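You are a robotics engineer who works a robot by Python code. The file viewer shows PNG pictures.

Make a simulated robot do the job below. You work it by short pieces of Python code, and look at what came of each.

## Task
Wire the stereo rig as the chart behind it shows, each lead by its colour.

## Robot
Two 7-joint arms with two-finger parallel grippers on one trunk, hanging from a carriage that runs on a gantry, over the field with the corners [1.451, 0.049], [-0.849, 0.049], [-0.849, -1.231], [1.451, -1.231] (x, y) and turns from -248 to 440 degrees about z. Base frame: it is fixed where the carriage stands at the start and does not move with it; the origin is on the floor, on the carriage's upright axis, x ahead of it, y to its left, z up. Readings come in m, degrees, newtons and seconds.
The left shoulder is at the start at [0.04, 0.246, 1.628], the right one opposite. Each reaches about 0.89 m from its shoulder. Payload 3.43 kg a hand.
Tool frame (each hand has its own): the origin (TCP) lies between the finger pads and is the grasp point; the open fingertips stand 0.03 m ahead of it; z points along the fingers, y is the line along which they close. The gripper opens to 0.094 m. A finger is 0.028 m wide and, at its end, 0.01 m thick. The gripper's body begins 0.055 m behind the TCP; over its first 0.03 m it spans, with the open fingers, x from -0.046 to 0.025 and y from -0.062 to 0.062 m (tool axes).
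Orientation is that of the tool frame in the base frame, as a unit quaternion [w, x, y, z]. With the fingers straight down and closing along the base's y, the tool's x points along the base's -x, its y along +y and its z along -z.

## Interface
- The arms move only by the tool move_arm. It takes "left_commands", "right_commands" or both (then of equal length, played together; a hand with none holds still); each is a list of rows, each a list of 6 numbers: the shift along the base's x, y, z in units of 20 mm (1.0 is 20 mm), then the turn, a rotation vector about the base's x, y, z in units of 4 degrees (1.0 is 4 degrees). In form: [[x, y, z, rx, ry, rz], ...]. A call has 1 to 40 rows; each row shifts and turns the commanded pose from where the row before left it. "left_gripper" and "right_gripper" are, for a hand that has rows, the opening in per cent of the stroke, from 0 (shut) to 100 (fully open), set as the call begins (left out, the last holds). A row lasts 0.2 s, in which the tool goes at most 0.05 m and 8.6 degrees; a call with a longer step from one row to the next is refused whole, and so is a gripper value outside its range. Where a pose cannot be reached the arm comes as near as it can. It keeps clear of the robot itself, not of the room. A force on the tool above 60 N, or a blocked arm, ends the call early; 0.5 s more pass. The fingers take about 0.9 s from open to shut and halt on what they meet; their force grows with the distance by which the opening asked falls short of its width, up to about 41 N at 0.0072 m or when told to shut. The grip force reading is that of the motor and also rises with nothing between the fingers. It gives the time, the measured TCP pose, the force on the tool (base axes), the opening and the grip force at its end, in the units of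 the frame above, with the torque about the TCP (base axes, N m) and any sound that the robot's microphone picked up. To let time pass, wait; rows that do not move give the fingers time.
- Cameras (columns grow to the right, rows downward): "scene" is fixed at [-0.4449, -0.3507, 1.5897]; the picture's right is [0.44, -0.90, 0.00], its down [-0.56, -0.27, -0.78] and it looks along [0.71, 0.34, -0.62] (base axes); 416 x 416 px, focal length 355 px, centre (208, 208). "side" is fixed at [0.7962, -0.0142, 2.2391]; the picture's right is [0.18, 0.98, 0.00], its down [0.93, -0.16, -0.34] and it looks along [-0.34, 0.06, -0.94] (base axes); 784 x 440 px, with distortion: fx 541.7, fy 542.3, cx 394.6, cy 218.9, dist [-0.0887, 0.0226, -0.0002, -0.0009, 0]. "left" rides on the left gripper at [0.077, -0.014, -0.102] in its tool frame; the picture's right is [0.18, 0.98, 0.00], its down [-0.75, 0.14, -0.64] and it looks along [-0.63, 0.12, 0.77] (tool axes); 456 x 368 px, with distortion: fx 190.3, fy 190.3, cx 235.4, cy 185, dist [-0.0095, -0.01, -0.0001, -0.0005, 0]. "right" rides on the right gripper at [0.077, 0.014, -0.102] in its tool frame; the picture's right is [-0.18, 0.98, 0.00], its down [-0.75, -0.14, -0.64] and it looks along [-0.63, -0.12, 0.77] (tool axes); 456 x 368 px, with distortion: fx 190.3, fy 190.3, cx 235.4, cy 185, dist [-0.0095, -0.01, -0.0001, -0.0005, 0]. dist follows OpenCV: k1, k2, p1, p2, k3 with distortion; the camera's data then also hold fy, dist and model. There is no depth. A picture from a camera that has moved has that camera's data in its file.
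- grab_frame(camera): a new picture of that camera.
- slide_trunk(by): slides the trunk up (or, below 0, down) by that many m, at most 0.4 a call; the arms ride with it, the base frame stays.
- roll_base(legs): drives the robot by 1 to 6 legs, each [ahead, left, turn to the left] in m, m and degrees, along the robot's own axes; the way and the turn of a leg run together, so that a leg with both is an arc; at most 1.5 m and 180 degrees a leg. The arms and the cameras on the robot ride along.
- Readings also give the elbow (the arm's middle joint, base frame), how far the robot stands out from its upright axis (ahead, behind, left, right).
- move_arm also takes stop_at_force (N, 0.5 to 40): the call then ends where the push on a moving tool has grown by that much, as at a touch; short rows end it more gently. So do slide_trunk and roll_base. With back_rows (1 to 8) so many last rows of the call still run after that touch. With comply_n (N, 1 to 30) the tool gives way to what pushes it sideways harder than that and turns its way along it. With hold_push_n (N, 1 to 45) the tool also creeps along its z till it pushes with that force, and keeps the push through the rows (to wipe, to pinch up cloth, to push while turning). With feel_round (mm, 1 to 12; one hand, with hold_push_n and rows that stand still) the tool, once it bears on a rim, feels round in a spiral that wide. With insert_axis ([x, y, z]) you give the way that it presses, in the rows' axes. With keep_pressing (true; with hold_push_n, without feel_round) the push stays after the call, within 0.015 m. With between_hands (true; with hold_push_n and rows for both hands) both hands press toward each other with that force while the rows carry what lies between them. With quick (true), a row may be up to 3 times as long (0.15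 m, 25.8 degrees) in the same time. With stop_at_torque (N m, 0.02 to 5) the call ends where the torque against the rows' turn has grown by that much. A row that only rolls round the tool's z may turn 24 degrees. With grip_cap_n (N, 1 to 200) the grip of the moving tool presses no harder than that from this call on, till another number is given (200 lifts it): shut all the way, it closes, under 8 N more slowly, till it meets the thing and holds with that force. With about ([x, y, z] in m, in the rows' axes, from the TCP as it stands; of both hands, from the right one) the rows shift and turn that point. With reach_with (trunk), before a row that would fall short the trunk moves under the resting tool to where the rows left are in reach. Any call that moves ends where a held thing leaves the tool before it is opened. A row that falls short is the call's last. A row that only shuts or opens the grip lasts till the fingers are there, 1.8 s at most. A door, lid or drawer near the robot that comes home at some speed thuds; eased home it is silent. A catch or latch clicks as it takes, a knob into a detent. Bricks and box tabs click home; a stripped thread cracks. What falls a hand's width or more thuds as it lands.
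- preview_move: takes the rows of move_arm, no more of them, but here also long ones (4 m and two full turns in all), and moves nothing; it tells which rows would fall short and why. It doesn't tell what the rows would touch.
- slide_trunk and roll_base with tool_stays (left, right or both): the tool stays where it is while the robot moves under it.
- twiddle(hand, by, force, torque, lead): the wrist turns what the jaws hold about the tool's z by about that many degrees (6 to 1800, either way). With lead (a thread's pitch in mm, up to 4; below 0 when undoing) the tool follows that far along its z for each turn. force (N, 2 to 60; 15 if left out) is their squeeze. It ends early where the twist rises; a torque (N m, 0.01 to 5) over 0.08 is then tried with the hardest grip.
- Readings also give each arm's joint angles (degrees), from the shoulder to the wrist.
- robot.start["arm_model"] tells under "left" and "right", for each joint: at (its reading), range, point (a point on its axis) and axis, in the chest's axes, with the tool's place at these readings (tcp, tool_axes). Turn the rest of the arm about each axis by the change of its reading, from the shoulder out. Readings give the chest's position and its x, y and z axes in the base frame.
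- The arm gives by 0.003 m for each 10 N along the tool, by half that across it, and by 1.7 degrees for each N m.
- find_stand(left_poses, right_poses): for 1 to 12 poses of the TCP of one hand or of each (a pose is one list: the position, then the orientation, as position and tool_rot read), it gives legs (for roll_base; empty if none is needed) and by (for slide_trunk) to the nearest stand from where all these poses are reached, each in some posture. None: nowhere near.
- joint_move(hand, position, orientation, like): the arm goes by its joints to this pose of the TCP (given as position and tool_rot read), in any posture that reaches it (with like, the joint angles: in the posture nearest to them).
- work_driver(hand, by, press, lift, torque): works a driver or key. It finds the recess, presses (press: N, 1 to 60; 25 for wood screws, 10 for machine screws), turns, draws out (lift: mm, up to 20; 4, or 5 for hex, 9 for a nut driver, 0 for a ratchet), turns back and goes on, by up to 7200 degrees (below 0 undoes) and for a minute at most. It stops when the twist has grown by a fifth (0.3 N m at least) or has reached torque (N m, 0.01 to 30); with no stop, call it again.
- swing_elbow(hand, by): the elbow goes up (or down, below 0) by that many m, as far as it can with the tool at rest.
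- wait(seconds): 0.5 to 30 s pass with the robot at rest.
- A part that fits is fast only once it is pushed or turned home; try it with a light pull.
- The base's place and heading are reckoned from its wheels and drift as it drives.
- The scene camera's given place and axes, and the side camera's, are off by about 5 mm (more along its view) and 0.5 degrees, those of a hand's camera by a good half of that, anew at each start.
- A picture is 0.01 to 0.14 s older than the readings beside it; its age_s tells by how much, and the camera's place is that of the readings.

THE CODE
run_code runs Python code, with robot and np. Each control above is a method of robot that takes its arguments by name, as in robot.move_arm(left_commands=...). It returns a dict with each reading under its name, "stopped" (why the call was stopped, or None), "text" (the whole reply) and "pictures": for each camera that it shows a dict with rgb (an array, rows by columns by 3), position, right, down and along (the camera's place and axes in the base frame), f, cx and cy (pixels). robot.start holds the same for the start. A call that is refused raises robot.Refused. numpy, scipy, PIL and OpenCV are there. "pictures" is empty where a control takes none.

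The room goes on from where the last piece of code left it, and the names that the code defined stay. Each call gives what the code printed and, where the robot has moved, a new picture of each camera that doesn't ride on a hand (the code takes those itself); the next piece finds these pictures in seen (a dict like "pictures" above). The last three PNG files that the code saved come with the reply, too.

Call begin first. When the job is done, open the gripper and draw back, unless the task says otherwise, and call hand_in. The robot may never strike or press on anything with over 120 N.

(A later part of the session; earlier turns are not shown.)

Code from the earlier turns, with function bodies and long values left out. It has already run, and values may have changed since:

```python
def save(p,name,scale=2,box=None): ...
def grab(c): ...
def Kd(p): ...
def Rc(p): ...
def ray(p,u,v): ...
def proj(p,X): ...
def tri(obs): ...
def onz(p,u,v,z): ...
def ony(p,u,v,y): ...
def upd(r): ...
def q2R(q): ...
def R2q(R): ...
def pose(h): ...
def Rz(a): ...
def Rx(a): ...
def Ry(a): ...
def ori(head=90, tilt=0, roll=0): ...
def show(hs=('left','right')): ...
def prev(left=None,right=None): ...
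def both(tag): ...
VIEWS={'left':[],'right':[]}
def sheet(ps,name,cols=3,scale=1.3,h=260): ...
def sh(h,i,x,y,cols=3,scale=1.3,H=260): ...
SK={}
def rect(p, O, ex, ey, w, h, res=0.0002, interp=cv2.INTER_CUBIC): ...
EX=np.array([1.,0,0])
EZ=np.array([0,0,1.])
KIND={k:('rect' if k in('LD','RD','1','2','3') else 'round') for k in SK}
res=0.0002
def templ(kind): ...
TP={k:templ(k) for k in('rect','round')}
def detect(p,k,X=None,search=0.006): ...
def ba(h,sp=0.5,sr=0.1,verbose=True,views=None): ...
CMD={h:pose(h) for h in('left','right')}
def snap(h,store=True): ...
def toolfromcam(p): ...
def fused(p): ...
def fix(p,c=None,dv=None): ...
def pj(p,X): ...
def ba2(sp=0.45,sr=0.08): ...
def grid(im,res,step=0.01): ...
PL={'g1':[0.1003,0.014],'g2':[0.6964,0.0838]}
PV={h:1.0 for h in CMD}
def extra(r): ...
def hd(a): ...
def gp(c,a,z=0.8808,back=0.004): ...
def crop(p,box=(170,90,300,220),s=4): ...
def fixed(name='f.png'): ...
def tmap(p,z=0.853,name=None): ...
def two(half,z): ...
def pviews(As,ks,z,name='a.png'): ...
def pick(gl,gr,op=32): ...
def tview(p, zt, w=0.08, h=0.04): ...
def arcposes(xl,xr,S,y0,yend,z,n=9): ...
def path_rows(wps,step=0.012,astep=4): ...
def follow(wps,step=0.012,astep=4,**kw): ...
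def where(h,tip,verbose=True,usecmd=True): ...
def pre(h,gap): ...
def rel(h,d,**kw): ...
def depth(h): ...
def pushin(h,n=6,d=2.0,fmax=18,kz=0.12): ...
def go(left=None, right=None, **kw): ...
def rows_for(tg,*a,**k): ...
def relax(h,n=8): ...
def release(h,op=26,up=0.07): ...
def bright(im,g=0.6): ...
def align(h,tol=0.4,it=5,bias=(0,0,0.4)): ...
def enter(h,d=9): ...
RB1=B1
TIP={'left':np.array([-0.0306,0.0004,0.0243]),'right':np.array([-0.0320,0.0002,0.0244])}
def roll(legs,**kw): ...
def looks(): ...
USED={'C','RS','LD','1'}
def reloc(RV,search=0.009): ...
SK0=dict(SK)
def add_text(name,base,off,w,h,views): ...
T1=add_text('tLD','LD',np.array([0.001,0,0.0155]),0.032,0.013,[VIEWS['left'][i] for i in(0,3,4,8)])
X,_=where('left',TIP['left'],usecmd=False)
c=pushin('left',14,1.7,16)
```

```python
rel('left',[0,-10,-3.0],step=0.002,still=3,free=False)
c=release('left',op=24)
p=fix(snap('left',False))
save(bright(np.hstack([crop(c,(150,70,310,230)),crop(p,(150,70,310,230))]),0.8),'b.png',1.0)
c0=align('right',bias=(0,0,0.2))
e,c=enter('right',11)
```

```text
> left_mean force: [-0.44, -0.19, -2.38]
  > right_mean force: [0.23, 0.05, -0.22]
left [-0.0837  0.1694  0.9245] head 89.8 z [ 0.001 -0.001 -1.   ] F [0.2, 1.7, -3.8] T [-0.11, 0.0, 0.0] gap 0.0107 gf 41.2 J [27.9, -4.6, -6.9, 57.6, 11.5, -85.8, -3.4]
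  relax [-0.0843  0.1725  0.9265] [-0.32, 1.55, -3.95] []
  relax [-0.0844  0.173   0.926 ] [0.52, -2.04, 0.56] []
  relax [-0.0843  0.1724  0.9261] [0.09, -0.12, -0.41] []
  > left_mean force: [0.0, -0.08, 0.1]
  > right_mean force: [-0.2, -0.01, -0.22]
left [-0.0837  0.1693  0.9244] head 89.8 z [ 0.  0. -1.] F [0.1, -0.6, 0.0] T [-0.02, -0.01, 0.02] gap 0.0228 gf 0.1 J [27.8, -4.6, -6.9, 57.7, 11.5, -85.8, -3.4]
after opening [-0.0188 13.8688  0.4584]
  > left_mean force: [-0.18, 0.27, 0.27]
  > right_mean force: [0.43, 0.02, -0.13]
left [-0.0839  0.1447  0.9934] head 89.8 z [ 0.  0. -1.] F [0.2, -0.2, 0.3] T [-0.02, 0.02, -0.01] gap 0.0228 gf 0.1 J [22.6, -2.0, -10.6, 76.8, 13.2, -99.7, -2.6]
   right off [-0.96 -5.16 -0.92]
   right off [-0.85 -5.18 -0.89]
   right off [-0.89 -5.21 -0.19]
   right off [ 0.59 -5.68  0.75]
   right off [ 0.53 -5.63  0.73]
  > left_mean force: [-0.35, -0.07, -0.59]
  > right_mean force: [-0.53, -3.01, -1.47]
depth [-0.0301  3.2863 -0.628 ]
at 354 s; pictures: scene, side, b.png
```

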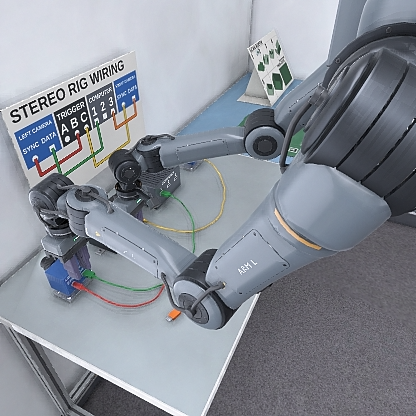

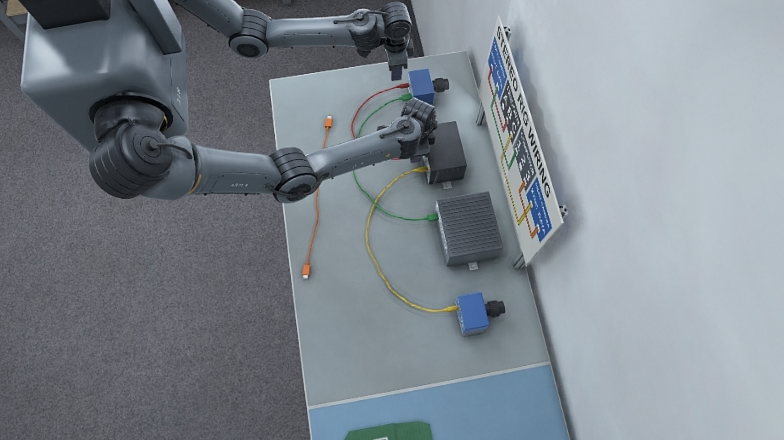

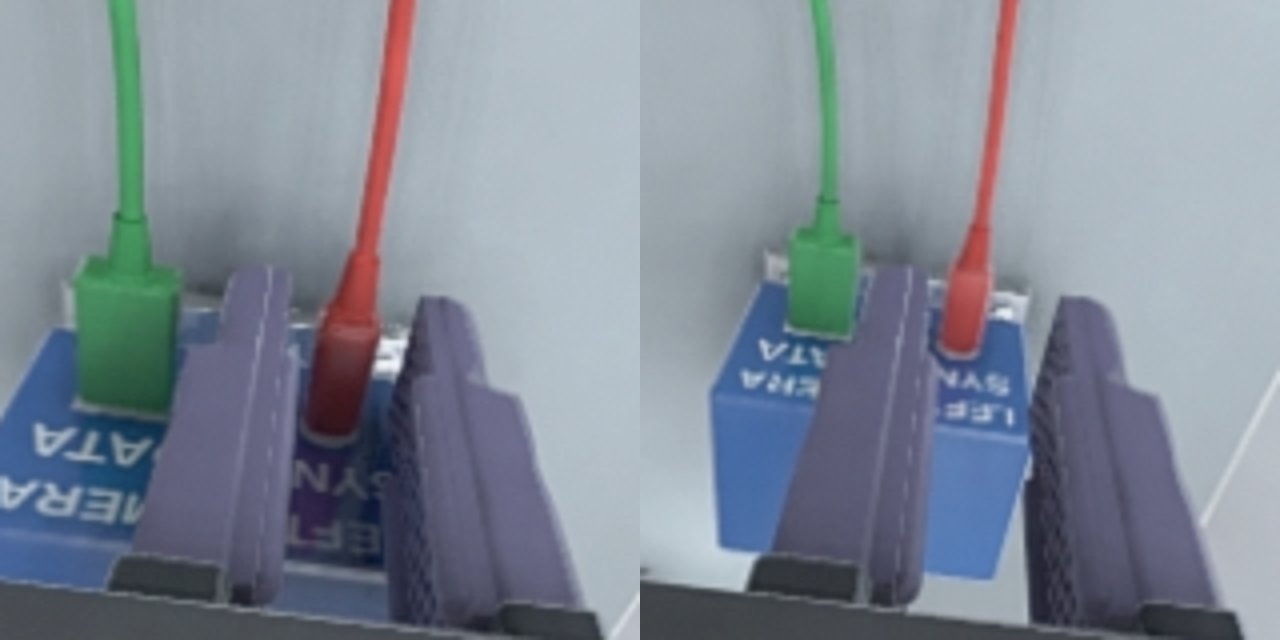

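```python
c=pushin('right',14,1.7,16)
save(bright(np.hstack([tview(RB1['right'],0.0248),tview(c,0.0248)])),'a.png',2)
```

```text
0 off [-0.1  7.  -0.7] cmd [0.1474 0.1629 0.9251] F [-0.75, -3.45, 0.86] T [-0.08, 0.09, 0.03] []
1 off [-0.1  7.2 -0.5] cmd [0.1474 0.1646 0.9251] F [-0.67, -5.19, 1.9] T [-0.08, 0.0, -0.02] []
2 off [-0.   7.9 -0.8] cmd [0.1474 0.1663 0.9253] F [-1.04, -6.57, 0.64] T [-0.14, 0.02, -0.01] []
3 off [-0.1  8.6 -0.5] cmd [0.1474 0.168  0.9253] F [-1.31, -9.17, 1.8] T [-0.16, 0.03, 0.05] []
4 off [ 0.1  9.4 -0.6] cmd [0.1474 0.1697 0.9255] F [-2.25, -11.38, 0.99] T [-0.24, 0.07, 0.08] []
5 off [ 0.  12.9 -0.4] cmd [0.1471 0.1714 0.9255] F [-0.78, -8.78, 3.5] T [-0.11, 0.03, 0.01] ['heard: snap']
6 off [ 0.  13.4 -0.5] cmd [0.1471 0.1731 0.9259] F [-0.62, -9.14, 2.96] T [-0.19, 0.03, -0.03] []
7 off [-0.  13.3 -0.4] cmd [0.1471 0.1748 0.9263] F [0.65, -11.92, 4.0] T [-0.22, 0.01, 0.01] []
resync right [-1.14   -8.4077 -3.2785] 1.07
8 off [-0.  13.4 -0.6] cmd [0.1471 0.1765 0.9268] F [0.94, -15.8, 3.58] T [-0.27, -0.04, -0.05] []
resync right [ -1.14   -10.0077  -3.6081] 1.31
9 off [-0.1 13.5 -0.7] cmd [0.1471 0.1782 0.9272] F [1.13, -22.21, 6.54] T [-0.25, -0.05, -0.05] []
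at 365 s; pictures: scene, side, a.png
```

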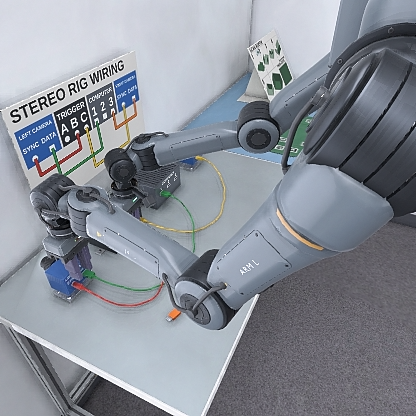

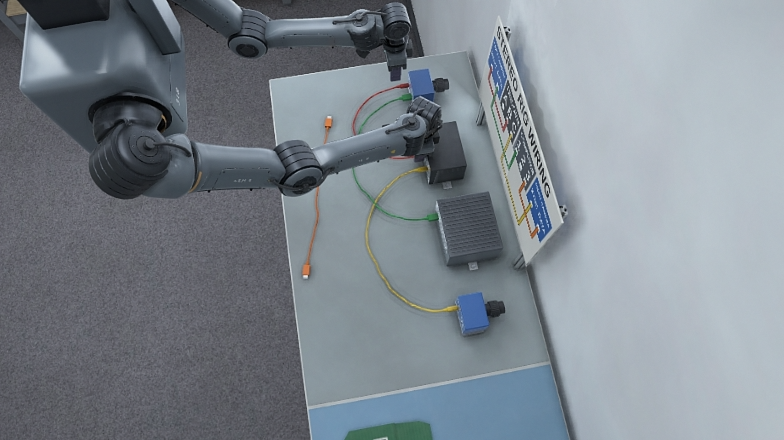

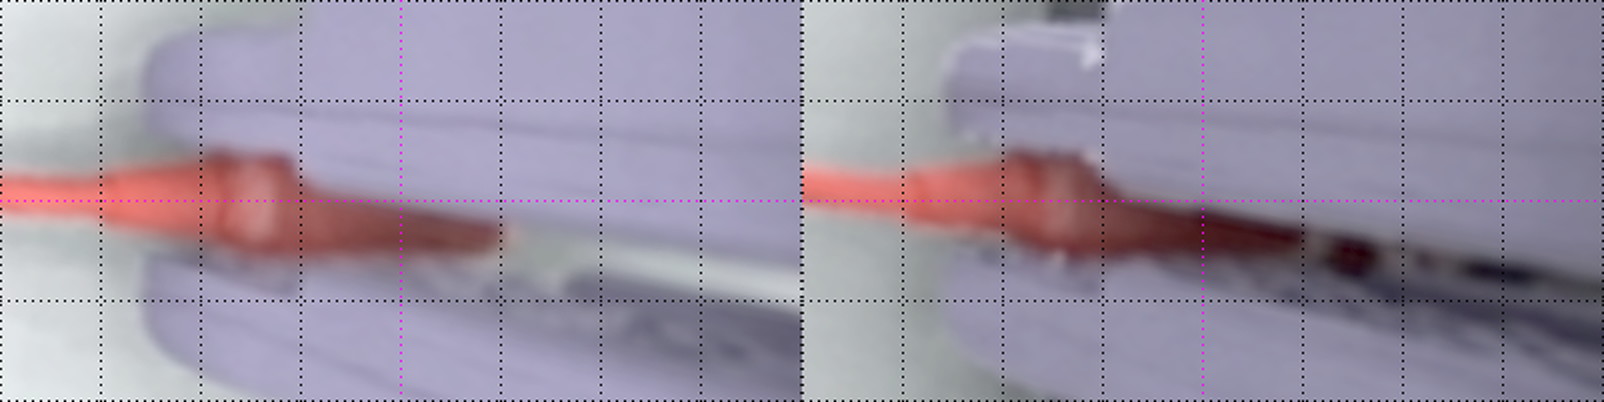

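```python
rel('right',[-0.3,-8.5,-2.2],step=0.002,still=3,free=False)
c=release('right',op=24)
p=fix(snap('right',False))
save(bright(np.hstack([crop(c,(150,70,310,230)),crop(p,(150,70,310,230))]),0.8),'b.png',1.0)
USED|={'LS','B'}
r=upd(robot.slide_trunk(by=0.07,tool_stays='both'))
go(left=([-0.10,0.05,1.01],ori(120)),right=([0.27,0.03,1.01],ori(45)),left_gripper=40,right_gripper=40,quiet=True)
roll([[-0.05,-0.11,0]])
prev(left=([-0.06,-0.057,0.96],ori(168)),right=([0.43,-0.187,0.96],ori(-12)))
```

```text
> left_mean force: [0.1, 0.16, -0.23]
  > right_mean force: [-0.94, -3.39, -1.04]
right [0.1461 0.1679 0.9233] head 90.2 z [ 0.    -0.011 -1.   ] F [-1.0, -3.4, -0.4] T [-0.2, -0.03, 0.0] gap 0.0106 gf 40.6 J [38.7, -7.5, -18.8, 40.4, -31.8, -78.1, 50.4]
  relax [0.1467 0.1686 0.9249] [0.46, -2.49, 0.43] []
  relax [0.1468 0.1678 0.9249] [0.42, 0.36, -0.97] []
  > left_mean force: [-0.03, -0.06, 0.24]
  > right_mean force: [0.14, 0.25, -0.17]
right [0.1461 0.1677 0.9232] head 90.2 z [-0.001 -0.004 -1.   ] F [0.0, -0.2, 0.3] T [0.0, 0.0, 0.01] gap 0.0225 gf 0.0 J [38.2, -7.3, -19.0, 41.2, -31.9, -78.1, 50.7]
after opening [ 0.0051 13.3939 -0.5679]
  > left_mean force: [0.43, -0.22, -0.06]
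  > right_mean force: [-0.57, -0.41, 0.24]
right [0.1461 0.1452 0.9932] head 90.2 z [-0.001 -0.004 -1.   ] F [-0.3, 0.1, 0.3] T [-0.03, 0.01, 0.01] gap 0.0225 gf 0.1 J [29.7, -10.3, -9.4, 63.5, -40.2, -96.4, 53.4]
None [0.2041, -0.4564, 90.1]
left [0.0116 0.0011 1.0098] head 120.0 z [ 0.001  0.002 -1.   ] F [-0.3, 0.5, -0.5] T [0.0, 0.01, -0.02] gap 0.0376 gf 0.1 J [6.4, 1.6, -15.1, 90.3, 28.6, -96.9, 16.3]
right [ 0.3816 -0.0186  1.0092] head 44.8 z [-0.001  0.002 -1.   ] F [-0.2, 0.5, 0.5] T [0.01, -0.01, -0.01] gap 0.038 gf 0.0 J [2.5, -3.5, -2.0, 93.9, -27.5, -97.4, 74.6]
every row is in reach
at 380 s; pictures: scene, side, b.png
```

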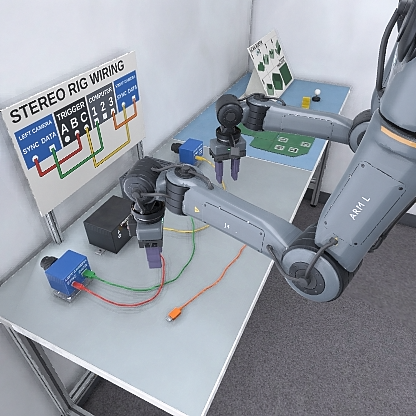

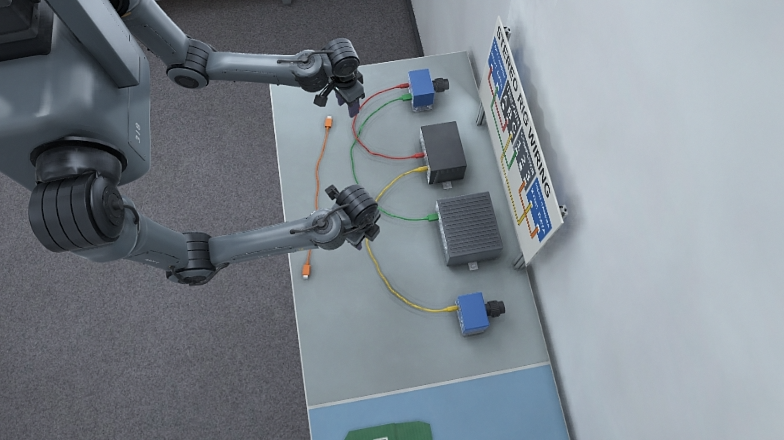

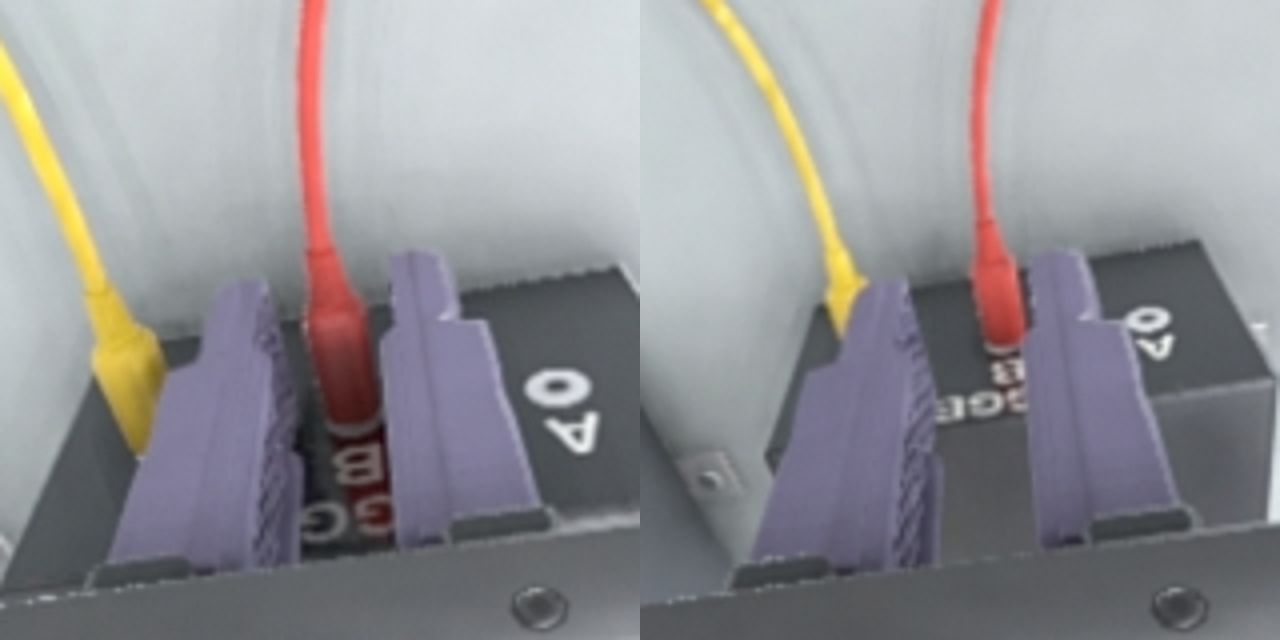

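```python
go(left=([-0.06,-0.057,0.97],ori(168)),right=([0.43,-0.187,0.97],ori(-12)),still=3)
A1={h:fix(snap(h,False)) for h in CMD}
go(left=([-0.025,-0.063,0.912],None),right=([0.396,-0.179,0.912],None),step=0.01,still=3)
A2={h:fix(snap(h,False)) for h in CMD}
PL.update(o1=[-0.027,-0.062],o2=[0.400,-0.179])
pviews((A1,A2),('o1','o2'),0.859)
```

```text
> left_mean force: [0.28, -0.19, -0.03]
  > right_mean force: [-0.39, -0.28, 0.13]
left [-0.0603 -0.057   0.9702] head 167.7 z [ 0.002  0.002 -1.   ] F [0.6, 1.2, -0.4] T [0.01, -0.01, 0.03] gap 0.0376 gf 0.1 J [-1.9, 1.0, -6.8, 92.9, 47.4, -91.2, 37.2]
right [ 0.4315 -0.1867  0.9711] head -11.9 z [-0.002  0.002 -1.   ] F [-0.9, -0.4, -0.6] T [-0.04, -0.03, 0.0] gap 0.038 gf 0.0 J [-27.4, 1.8, -3.6, 114.7, -2.9, -87.0, 108.9]
  > left_mean force: [0.06, -0.15, -0.18]
  > right_mean force: [-0.04, -0.23, -0.26]
left [-0.0244 -0.0606  0.9132] head 167.7 z [ 0.002  0.002 -1.   ] F [-0.8, 0.5, 0.5] T [0.01, 0.01, -0.01] gap 0.0376 gf 0.0 J [-1.6, -7.9, -2.0, 83.2, 43.3, -78.6, 36.8]
right [ 0.3943 -0.1779  0.9117] head -11.9 z [-0.002  0.002 -1.   ] F [-0.2, 0.1, 0.0] T [0.0, -0.02, 0.03] gap 0.038 gf 0.1 J [-22.6, 4.7, -12.3, 102.1, 1.4, -78.8, 113.8]
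at 386 s; pictures: scene, side, a.png
```

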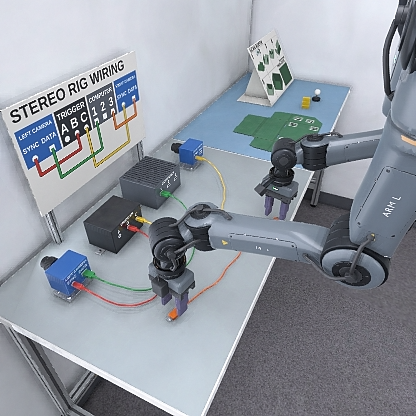

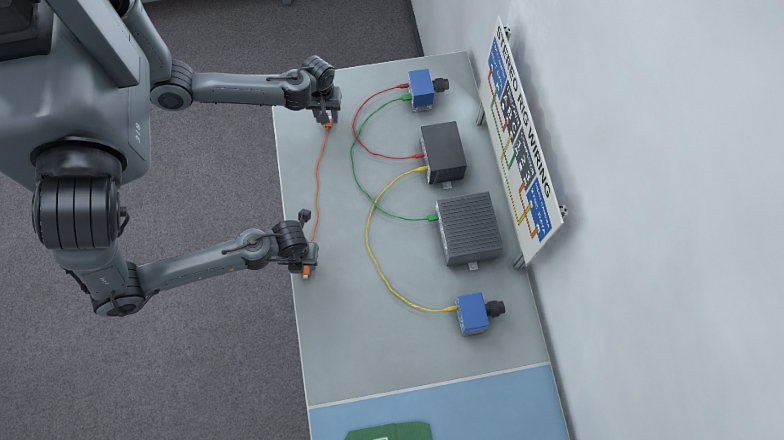

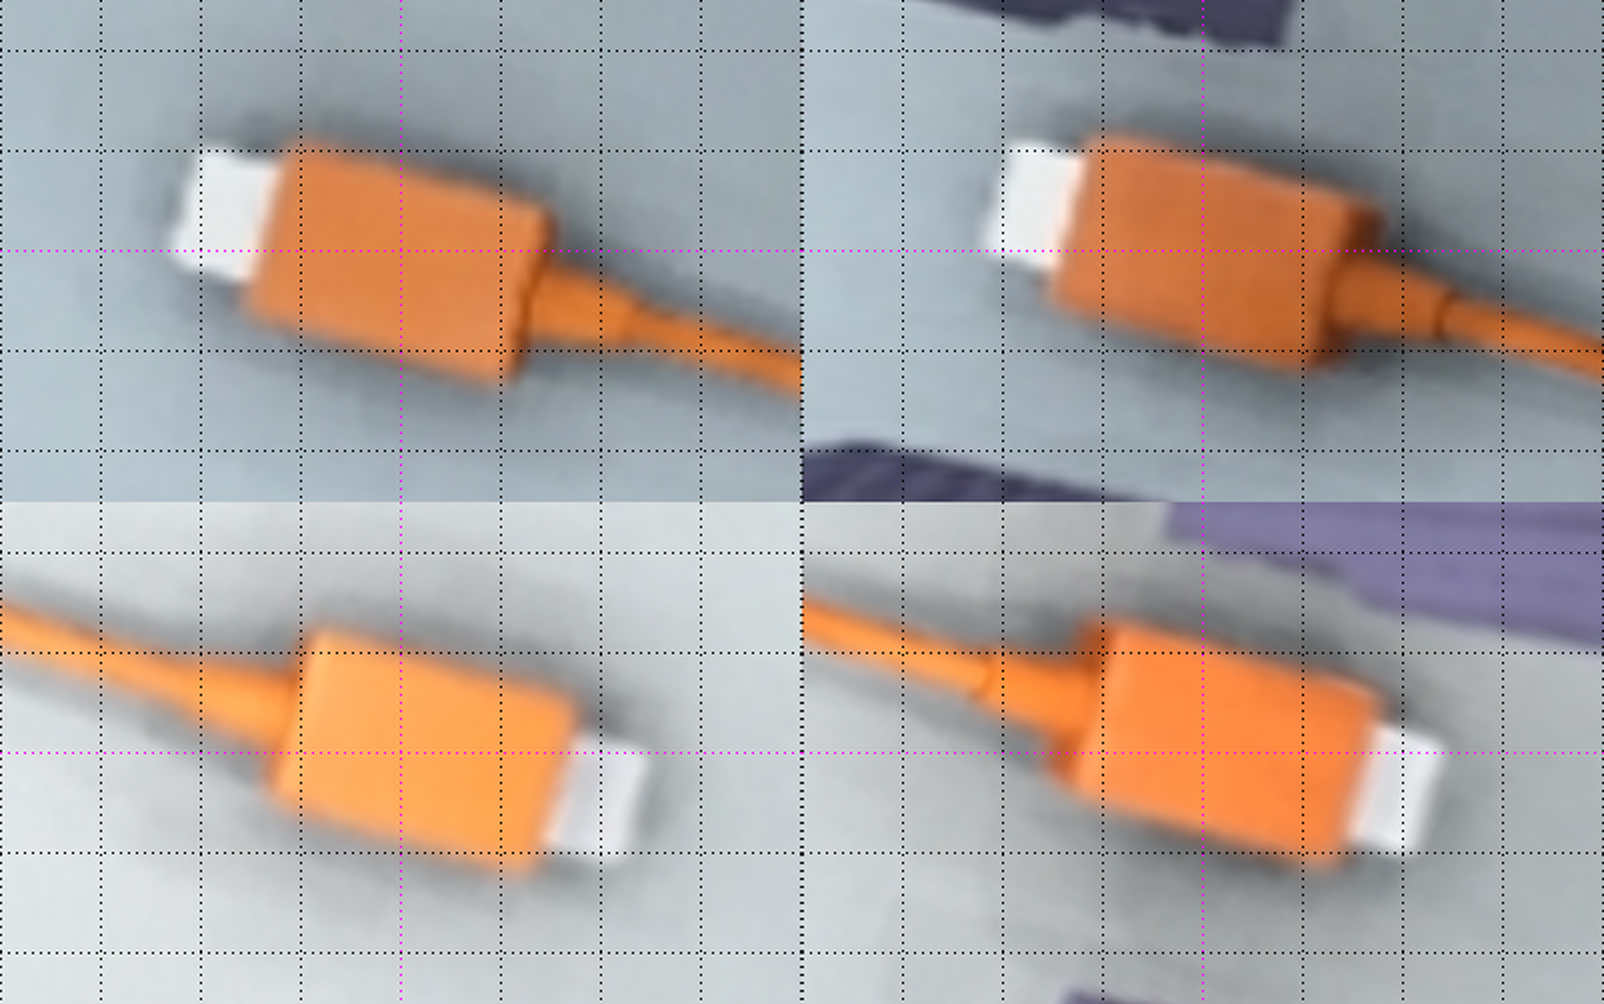

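```python
gl=gp((-0.0274,-0.0626),164.8);gr=gp((0.4023,-0.1785),-16.4)
B0,B1=pick(gl,gr,36)
OB1=B1
print([B1[h]['T'][0] for h in B1],[B0[h]['T'][0] for h in B1])
u=hd(-15)
go(left=(gl[0]+u*0.004+[0,0,0.04],None),right=(gr[0]-u*0.004+[0,0,0.04],None),step=0.008,quiet=True)
go(left=(gl[0]+u*0.006+[0,0,0.125],None),right=(gr[0]-u*0.006+[0,0,0.125],None),step=0.012,still=2)
B2={h:fix(snap(h,False)) for h in CMD}
save(bright(np.vstack([np.hstack([tview(B[h],0.0243) for B in(B0,B1,B2)]) for h in CMD]),0.8),'a.png',1.5)
```

```text
> left_mean force: [-0.34, -0.39, 0.35]
  > right_mean force: [0.24, -0.5, 0.59]
left [-0.0251 -0.0647  0.8822] head 164.9 z [ 0.002  0.002 -1.   ] F [0.5, 0.3, 0.1] T [0.0, 0.0, -0.05] gap 0.0337 gf 0.1 J [-0.7, -10.6, 3.0, 77.5, 37.4, -72.7, 35.6]
right [ 0.398  -0.1785  0.8801] head -16.3 z [-0.001 -0.004 -1.   ] F [1.0, 0.1, 0.8] T [0.02, -0.03, 0.01] gap 0.0337 gf 0.2 J [-20.8, 4.2, -11.6, 95.6, 0.6, -74.7, 118.0]
  > left_mean force: [0.04, -0.12, 0.04]
  > right_mean force: [0.0, -0.01, -0.14]
left [-0.0245 -0.0648  0.8813] head 164.9 z [ 0.002  0.002 -1.   ] F [0.3, 0.2, 0.1] T [-0.03, 0.05, 0.0] gap 0.0167 gf 40.8 J [-0.6, -10.7, 3.2, 77.3, 37.2, -72.6, 35.6]
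right [ 0.3978 -0.1784  0.88  ] head -16.2 z [-0.002  0.    -1.   ] F [-0.3, 0.1, -0.2] T [0.03, 0.02, -0.02] gap 0.0168 gf 40.9 J [-21.0, 4.1, -11.4, 95.7, 0.5, -74.2, 117.8]
[array([-0.0239, -0.064 ,  0.8807]), array([ 0.398 , -0.1781,  0.8803])] [array([-0.0244, -0.0645,  0.8814]), array([ 0.3979, -0.178 ,  0.8801])]
  > left_mean force: [0.1, -0.34, 0.46]
  > right_mean force: [-0.07, 0.08, 0.41]
left [-0.0186 -0.0648  1.0063] head 164.9 z [ 0.004 -0.001 -1.   ] F [0.3, 0.2, -0.5] T [-0.01, -0.01, 0.03] gap 0.0167 gf 41.5 J [-1.7, 7.9, -19.9, 99.9, 52.3, -98.9, 43.2]
right [ 0.3908 -0.177   1.0074] head -16.2 z [-0.002  0.    -1.   ] F [-0.5, -0.8, 0.7] T [0.0, 0.01, 0.0] gap 0.0168 gf 41.1 J [-24.3, 6.5, -13.9, 118.9, 3.8, -93.6, 117.9]
at 396 s; pictures: scene, side, a.png
```

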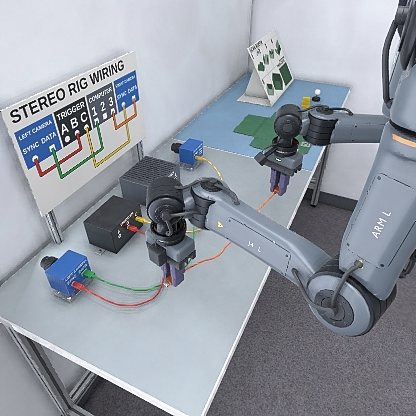

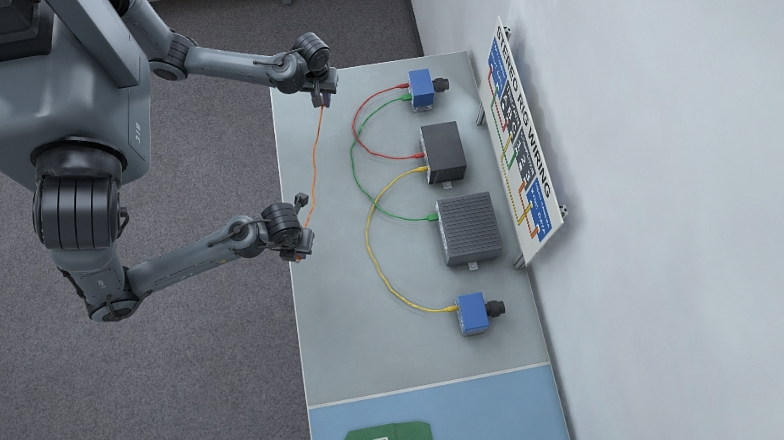

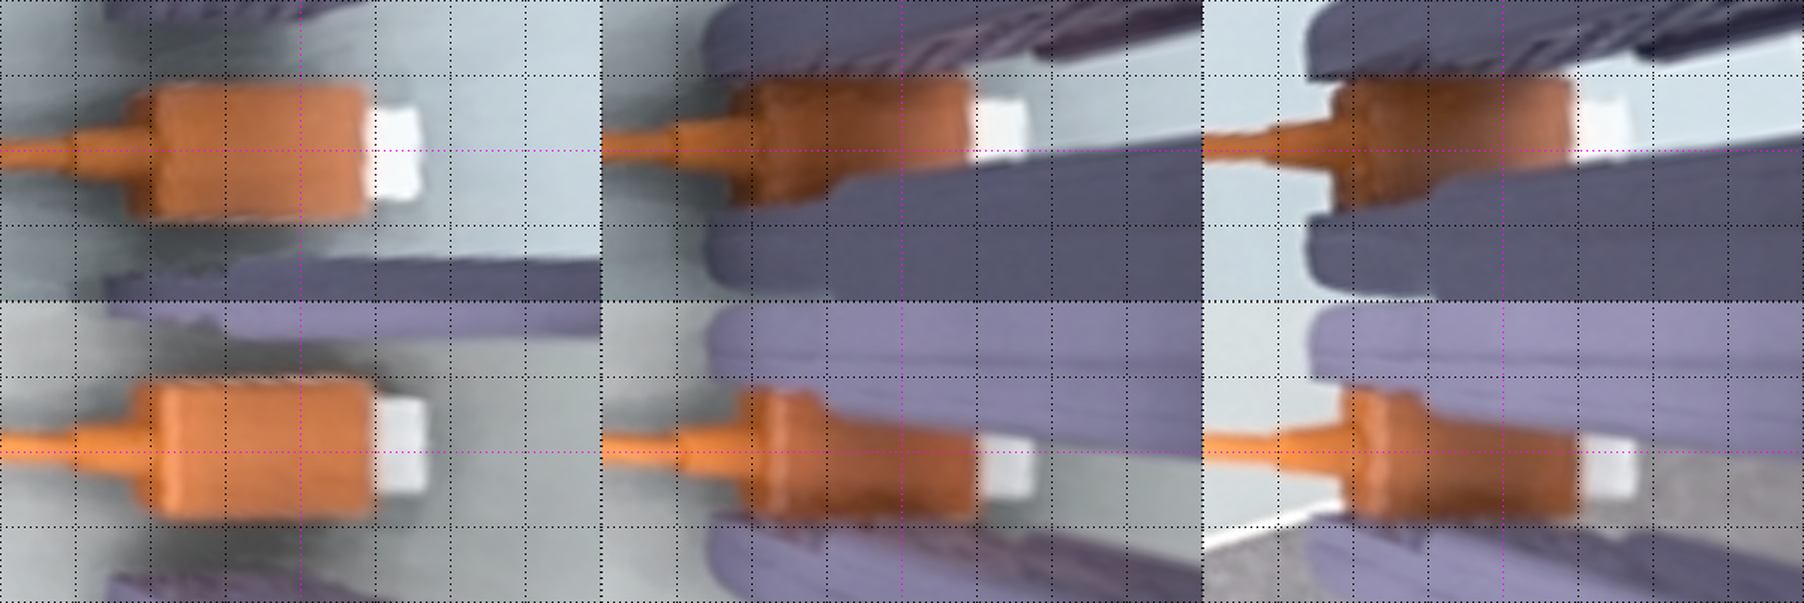

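```python
TIP={'left':np.array([-0.0268,0.0005,0.0266]),'right':np.array([-0.0276,0.0,0.0253])}
TG={'left':'3','right':'RD'}
go(left=([0.1-0.152,-0.07,1.01],ori(172)),right=([0.1+0.27,-0.125,1.01],ori(-8)),step=0.015,quiet=True)
go(left=([0.268-0.2125,-0.04,1.01],ori(180)),right=([0.268+0.2125,-0.04,1.01],ori(0)),step=0.015,still=2)
roll([[0.05,-0.25,0]])
```

```text
> left_mean force: [0.32, -0.11, -0.22]
  > right_mean force: [0.39, 0.49, 0.04]
left [ 0.0528 -0.0398  1.0097] head -179.8 z [-0.004 -0.    -1.   ] F [0.4, -0.4, 0.4] T [0.02, -0.01, 0.01] gap 0.0167 gf 40.9 J [6.7, 6.0, -32.1, 92.6, 57.8, -100.0, 64.2]
right [ 0.4802 -0.0393  1.0075] head -0.1 z [ 0.002 -0.    -1.   ] F [0.2, -0.6, -0.1] T [0.02, -0.01, 0.03] gap 0.0168 gf 41.0 J [-2.3, -0.9, 6.2, 99.5, -6.5, -97.1, 90.3]
None [0.4571, -0.4081, 90.1]
left [0.3026 0.008  1.0103] head -179.8 z [-0.004 -0.    -1.   ] F [-0.2, 0.4, -0.1] T [-0.02, 0.02, -0.03] gap 0.0167 gf 41.3 J [6.7, 6.0, -32.1, 92.7, 57.8, -100.0, 64.2]
right [0.7308 0.0094 1.0079] head -0.1 z [ 0.002 -0.    -1.   ] F [-0.5, 0.7, -0.3] T [0.02, -0.01, 0.01] gap 0.0168 gf 41.5 J [-2.3, -0.9, 6.2, 99.5, -6.5, -97.1, 90.3]
at 403 s; pictures: scene, side
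```

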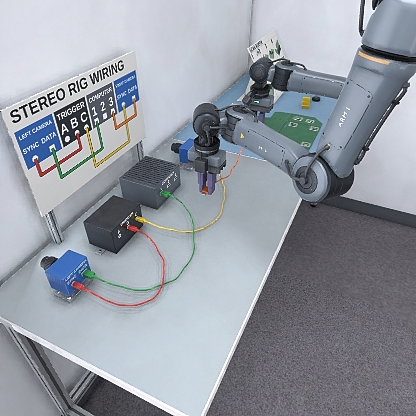

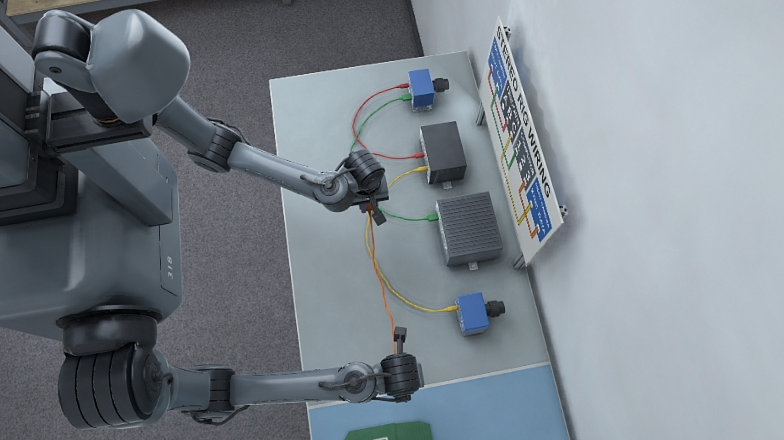

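```python
xl,xr=SK['3'][0],SK['RD'][0]
W=arcposes(xl,xr,0.388,0.008,0.13,1.005)
rows,_=path_rows(W);t=robot.preview_move(**rows)['text'];print(t)
assert 'every row' in t
RV=[]
for i,w in enumerate(W):
    go(**w,step=0.012,astep=4,still=3 if i>=3 else 0,quiet=True)
    if i>=3: looks()
for dx,t in((0.035,12),(-0.035,12),(0,0)):
    go(left=([xl+dx,0.13,1.0],ori(90,t)),right=([xr+dx,0.13,1.0],ori(90,t)),step=0.012,astep=4,still=3,quiet=True);looks()
show()
N,dyaw=reloc(RV);print(N)
sheet(RV[-8:],'a.png',4,1)
```

```text
every row is in reach
left [0.421  0.1312 1.0002] head 90.0 z [ 0.  0. -1.] F [0.2, -0.1, -0.7] T [-0.01, -0.04, 0.01] gap 0.0167 gf 41.3 J [25.5, -11.6, -21.5, 59.0, 11.3, -86.9, 13.0]
right [0.6149 0.1293 0.9989] head 90.2 z [-0.001  0.001 -1.   ] F [-0.5, -0.6, -0.2] T [0.0, 0.03, -0.01] gap 0.0168 gf 40.8 J [22.5, -1.4, -4.5, 66.9, -36.8, -89.1, 41.4]
[('l', ['3', '2']), ('r', ['RD']), ('l', ['3', '2']), ('r', ['RD']), ('l', ['3', '2']), ('r', ['RD']), ('l', ['3']), ('r', ['RD']), ('l', ['RD']), ('r', ['3']), ('l', ['RD']), ('r', ['3']), ('l', ['RD', '2']), ('r', ['RD']), ('l', ['3']), ('r', ['3', '2']), ('l', ['RD']), ('r', ['3'])]
shift [-0.11  0.2  -0.    0.13] sd [0.14 0.19 0.19 0.07] rms 0.035441755538582295 D [0.324  0.2842 0.2144 0.0171 0.0194 0.0195]
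{'LS': array([-0.0843,  0.1859,  0.8998]), 'LD': array([-0.0443,  0.1859,  0.8998]), 'A': array([0.1037, 0.1864, 0.8996]), 'B': array([0.1457, 0.1865, 0.8996]), 'C': array([0.1877, 0.1865, 0.8996]), 'RS': array([0.5757, 0.1867, 0.9002]), 'RD': array([0.6156, 0.1867, 0.9002]), '3': array([0.4219, 0.1866, 0.9   ]), '2': array([0.376 , 0.1866, 0.8999]), '1': array([0.3299, 0.1866, 0.8998]), 'tLD': array([-0.0433,  0.1859,  0.9153])}
at 419 s; pictures: scene, side, a.png
```

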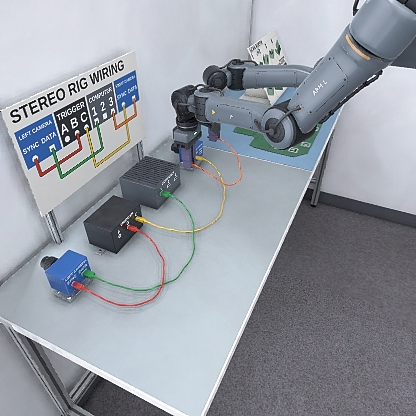

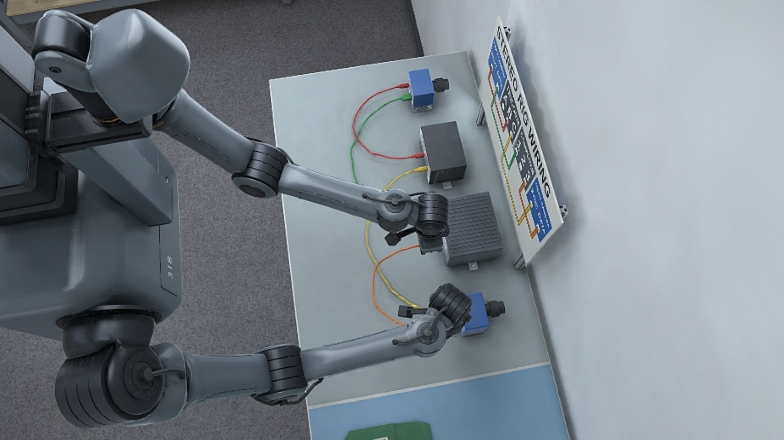

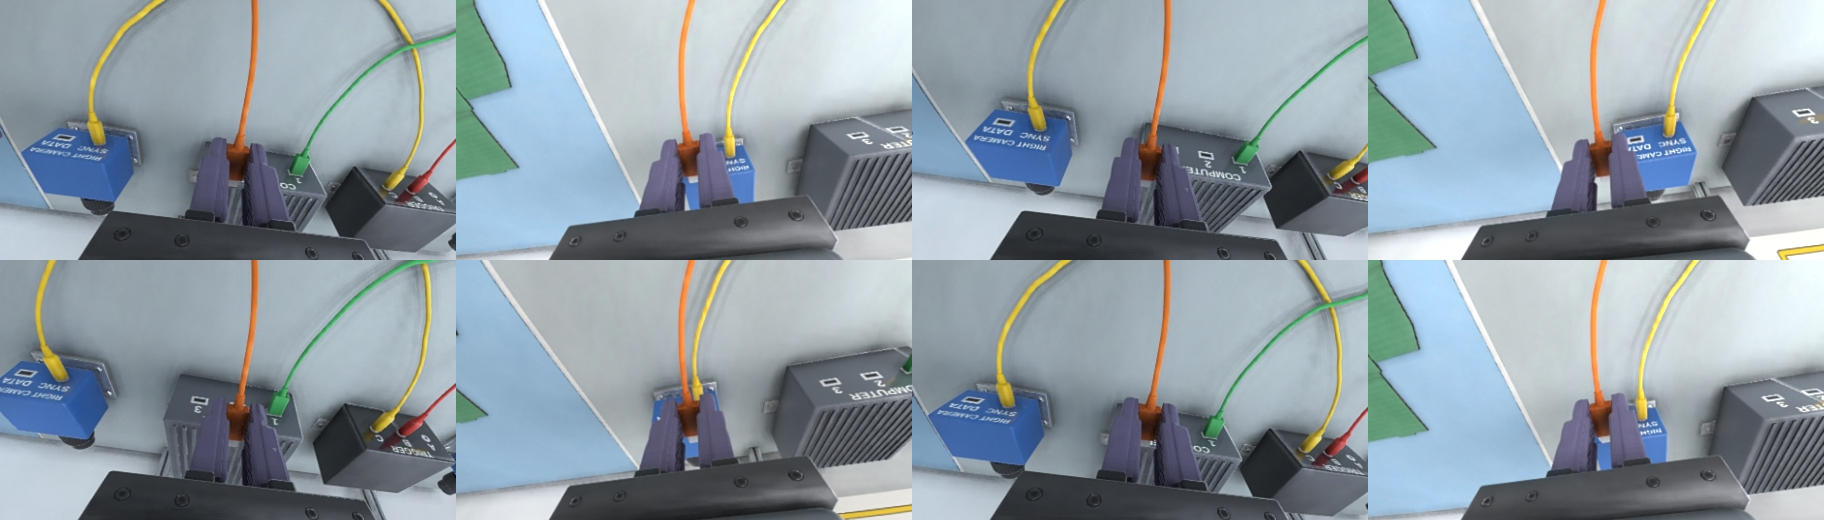

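```python
SK.update(N)
T1=add_text('tRS','RS',np.array([-0.003,0,0.0155]),0.030,0.013,[VIEWS['right'][i] for i in(0,3,5,8)])
T2=add_text('t2','2',np.array([0.0,0,0.0155]),0.016,0.015,[VIEWS['right'][i] for i in(0,4,8,13)])
r=upd(robot.slide_trunk(by=-0.08,tool_stays='both'))
for h in CMD: PV[h]=max(PV[h],0.4)
go(left=(pre('left',0.018)[0]+[0,0,0.03],ori(90)),right=(pre('right',0.018)[0]+[0,0,0.03],ori(90)),step=0.008,quiet=True)
go(left=pre('left',0.016),right=pre('right',0.016),step=0.004,still=3,quiet=True,stop_at_force=5)
for h in CMD: X,_=where(h,TIP[h]);print('   off',(X-SK[TG[h]])*1e3)
go(left=pre('left',0.005),right=pre('right',0.005),step=0.004,still=3)
C={}
for h in CMD: X,C[h]=where(h,TIP[h]);print('   off',(X-SK[TG[h]])*1e3)
save(bright(np.vstack([np.hstack([tview(B[h],0.0243) for B in(OB1,C)]) for h in CMD]),0.7),'a.png',1.5)
sheet([C['left'],C['right']],'b.png',2,2)
```

```text
tRS 4
t2 4
left [('tRS', 0.92)] dv [ 0.22 -0.56 -0.34 -0.01  0.02 -0.03] tip [0.4228 0.1712 0.8993] tip by cmd [0.4222 0.1709 0.9   ] axis [0.001  1.     0.0003] side [-1.      0.001  -0.0007]
   off [  0.9173 -15.3934  -0.6326]
right [] dv [0. 0. 0. 0. 0. 0.] tip [0.6142 0.1712 0.8992] tip by cmd [0.6152 0.1709 0.8997] axis [-0.0003  1.      0.0007] side [-1.     -0.0003  0.0016]
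   off [ -1.3857 -15.5418  -1.0079]
  > left_mean force: [0.13, 0.18, -0.35]
  > right_mean force: [0.32, 0.12, -0.06]
left [0.4225 0.1551 0.9262] head 90.0 z [ 0.001  0.001 -1.   ] F [-0.3, -0.8, -0.5] T [0.01, 0.0, -0.02] gap 0.0167 gf 41.2 J [30.5, -13.3, -19.3, 51.9, 12.3, -84.8, 11.0]
right [0.6143 0.1532 0.9253] head 90.2 z [-0.001  0.001 -1.   ] F [0.1, 0.4, 0.1] T [-0.04, -0.01, 0.01] gap 0.0168 gf 41.3 J [27.2, -1.1, -5.3, 60.8, -35.8, -87.4, 41.0]
left [('tRS', 0.89)] dv [ 0.39 -0.64 -0.16 -0.    0.01 -0.04] tip [0.4223 0.1811 0.8996] tip by cmd [0.4219 0.1817 0.8999] axis [0.0007 1.     0.0001] side [-1.      0.0007 -0.0003]
   off [ 0.3273 -5.5289 -0.3645]
right [('tRS', 0.93)] dv [ 0.21  0.01 -0.04 -0.   -0.   -0.  ] tip [0.6148 0.181  0.9   ] tip by cmd [0.6153 0.1815 0.9001] axis [-0.0014  1.      0.0011] side [-1.     -0.0014  0.0018]
   off [-0.8113 -5.6883 -0.1555]
at 426 s; pictures: scene, side, a.png, b.png
```

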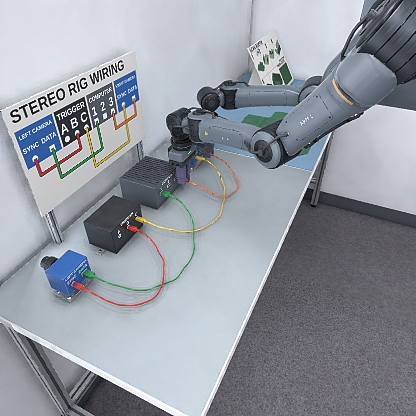

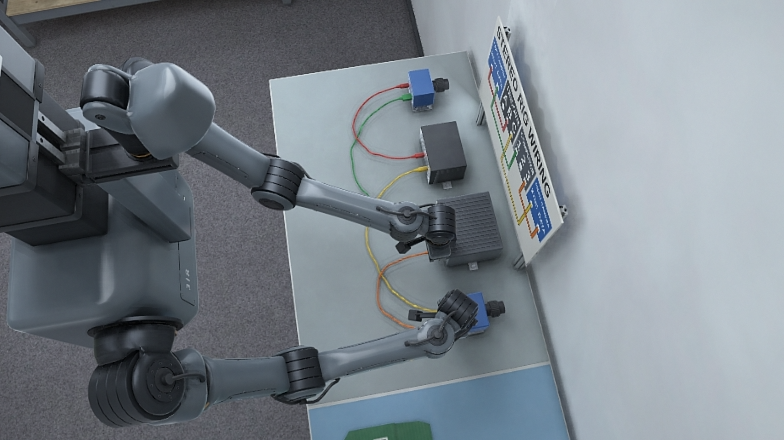

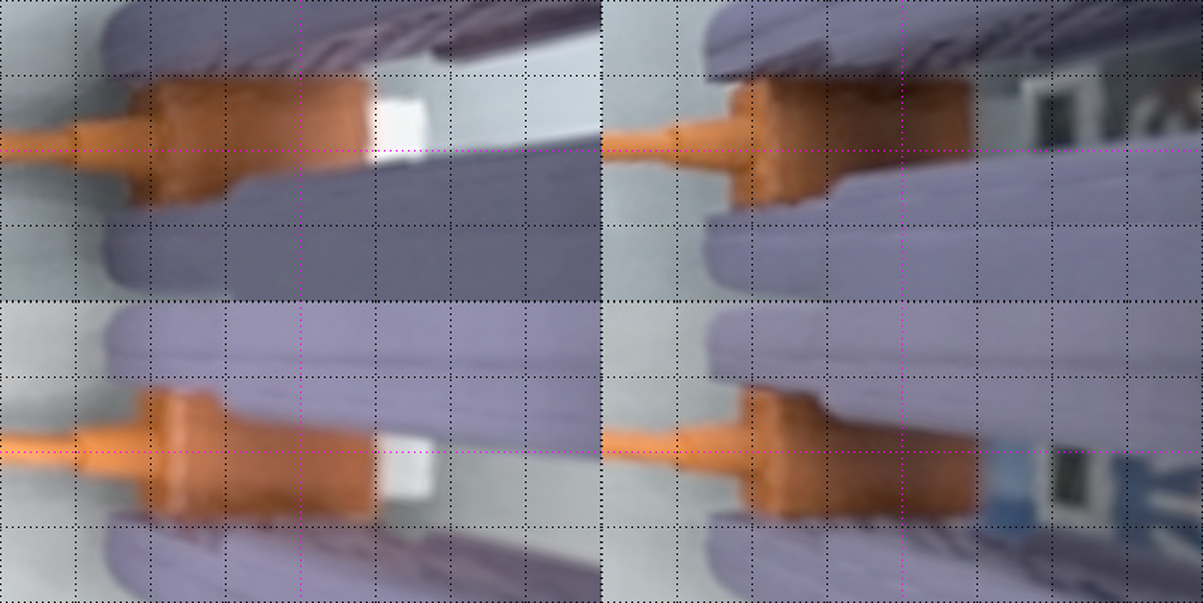

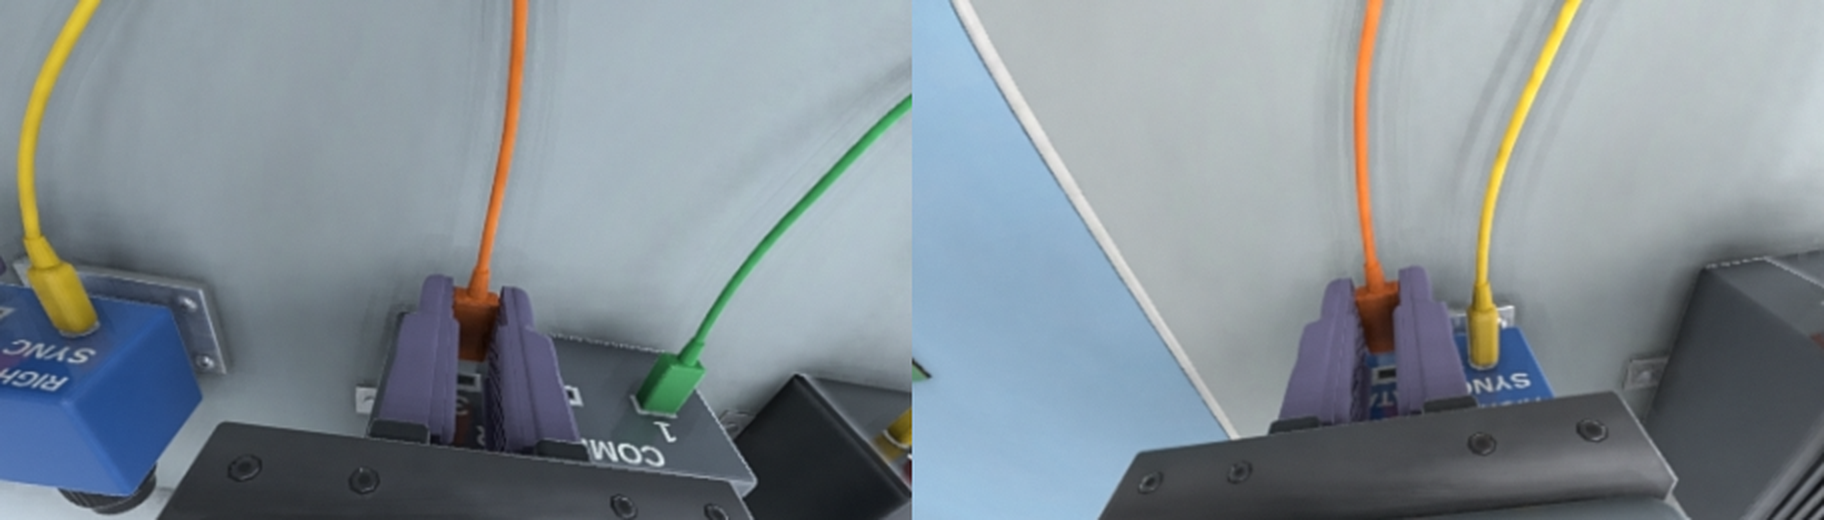

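```python
T3=add_text('t1','1',np.array([0.0,0,0.0165]),0.018,0.016,[VIEWS['right'][i] for i in(4,8,13,14)]+[VIEWS['left'][10]])
X,_=where('left',TIP['left']);print((X-SK['3'])*1e3)
c0=align('left',bias=(0,0,0.35),tol=0.45)
e,c=enter('left',9)
save(bright(np.hstack([tview(c0,0.0243),tview(c,0.0243)])),'a.png',2)
```

```text
t1 5
left [('tRS', 0.9), ('t1', 0.93)] dv [ 0.52 -0.61 -0.34 -0.01 -0.02 -0.02] tip [0.4224 0.1811 0.8994] tip by cmd [0.4219 0.1817 0.8999] axis [0.0004 1.     0.    ] side [-1.      0.0004 -0.0008]
[ 0.4611 -5.4942 -0.5451]
   left off [ 0.46 -5.49 -0.54]
   left off [ 0.26 -5.51 -0.62]
   left off [ 0.23 -5.63  0.3 ]
STOPPED stopped in row 10 (left hand): the force on the tool changed by as much as was asked; the commanded pose now lies on the row's line, as far along as the tool got
left [0.4204 0.1606 0.9256] head 90.0 z [ 0.001 -0.001 -1.   ] F [-0.4, 1.1, -2.7] T [-0.07, 0.02, -0.02] gap 0.0167 gf 41.3 J [32.0, -13.7, -18.4, 49.3, 11.8, -83.9, 11.0]
  > left_mean force: [0.26, -0.23, -4.1]
  > right_mean force: [0.15, 0.13, 0.14]
depth [-0.8772  0.7319 -1.8488]
at 431 s; pictures: scene, side, a.png
```

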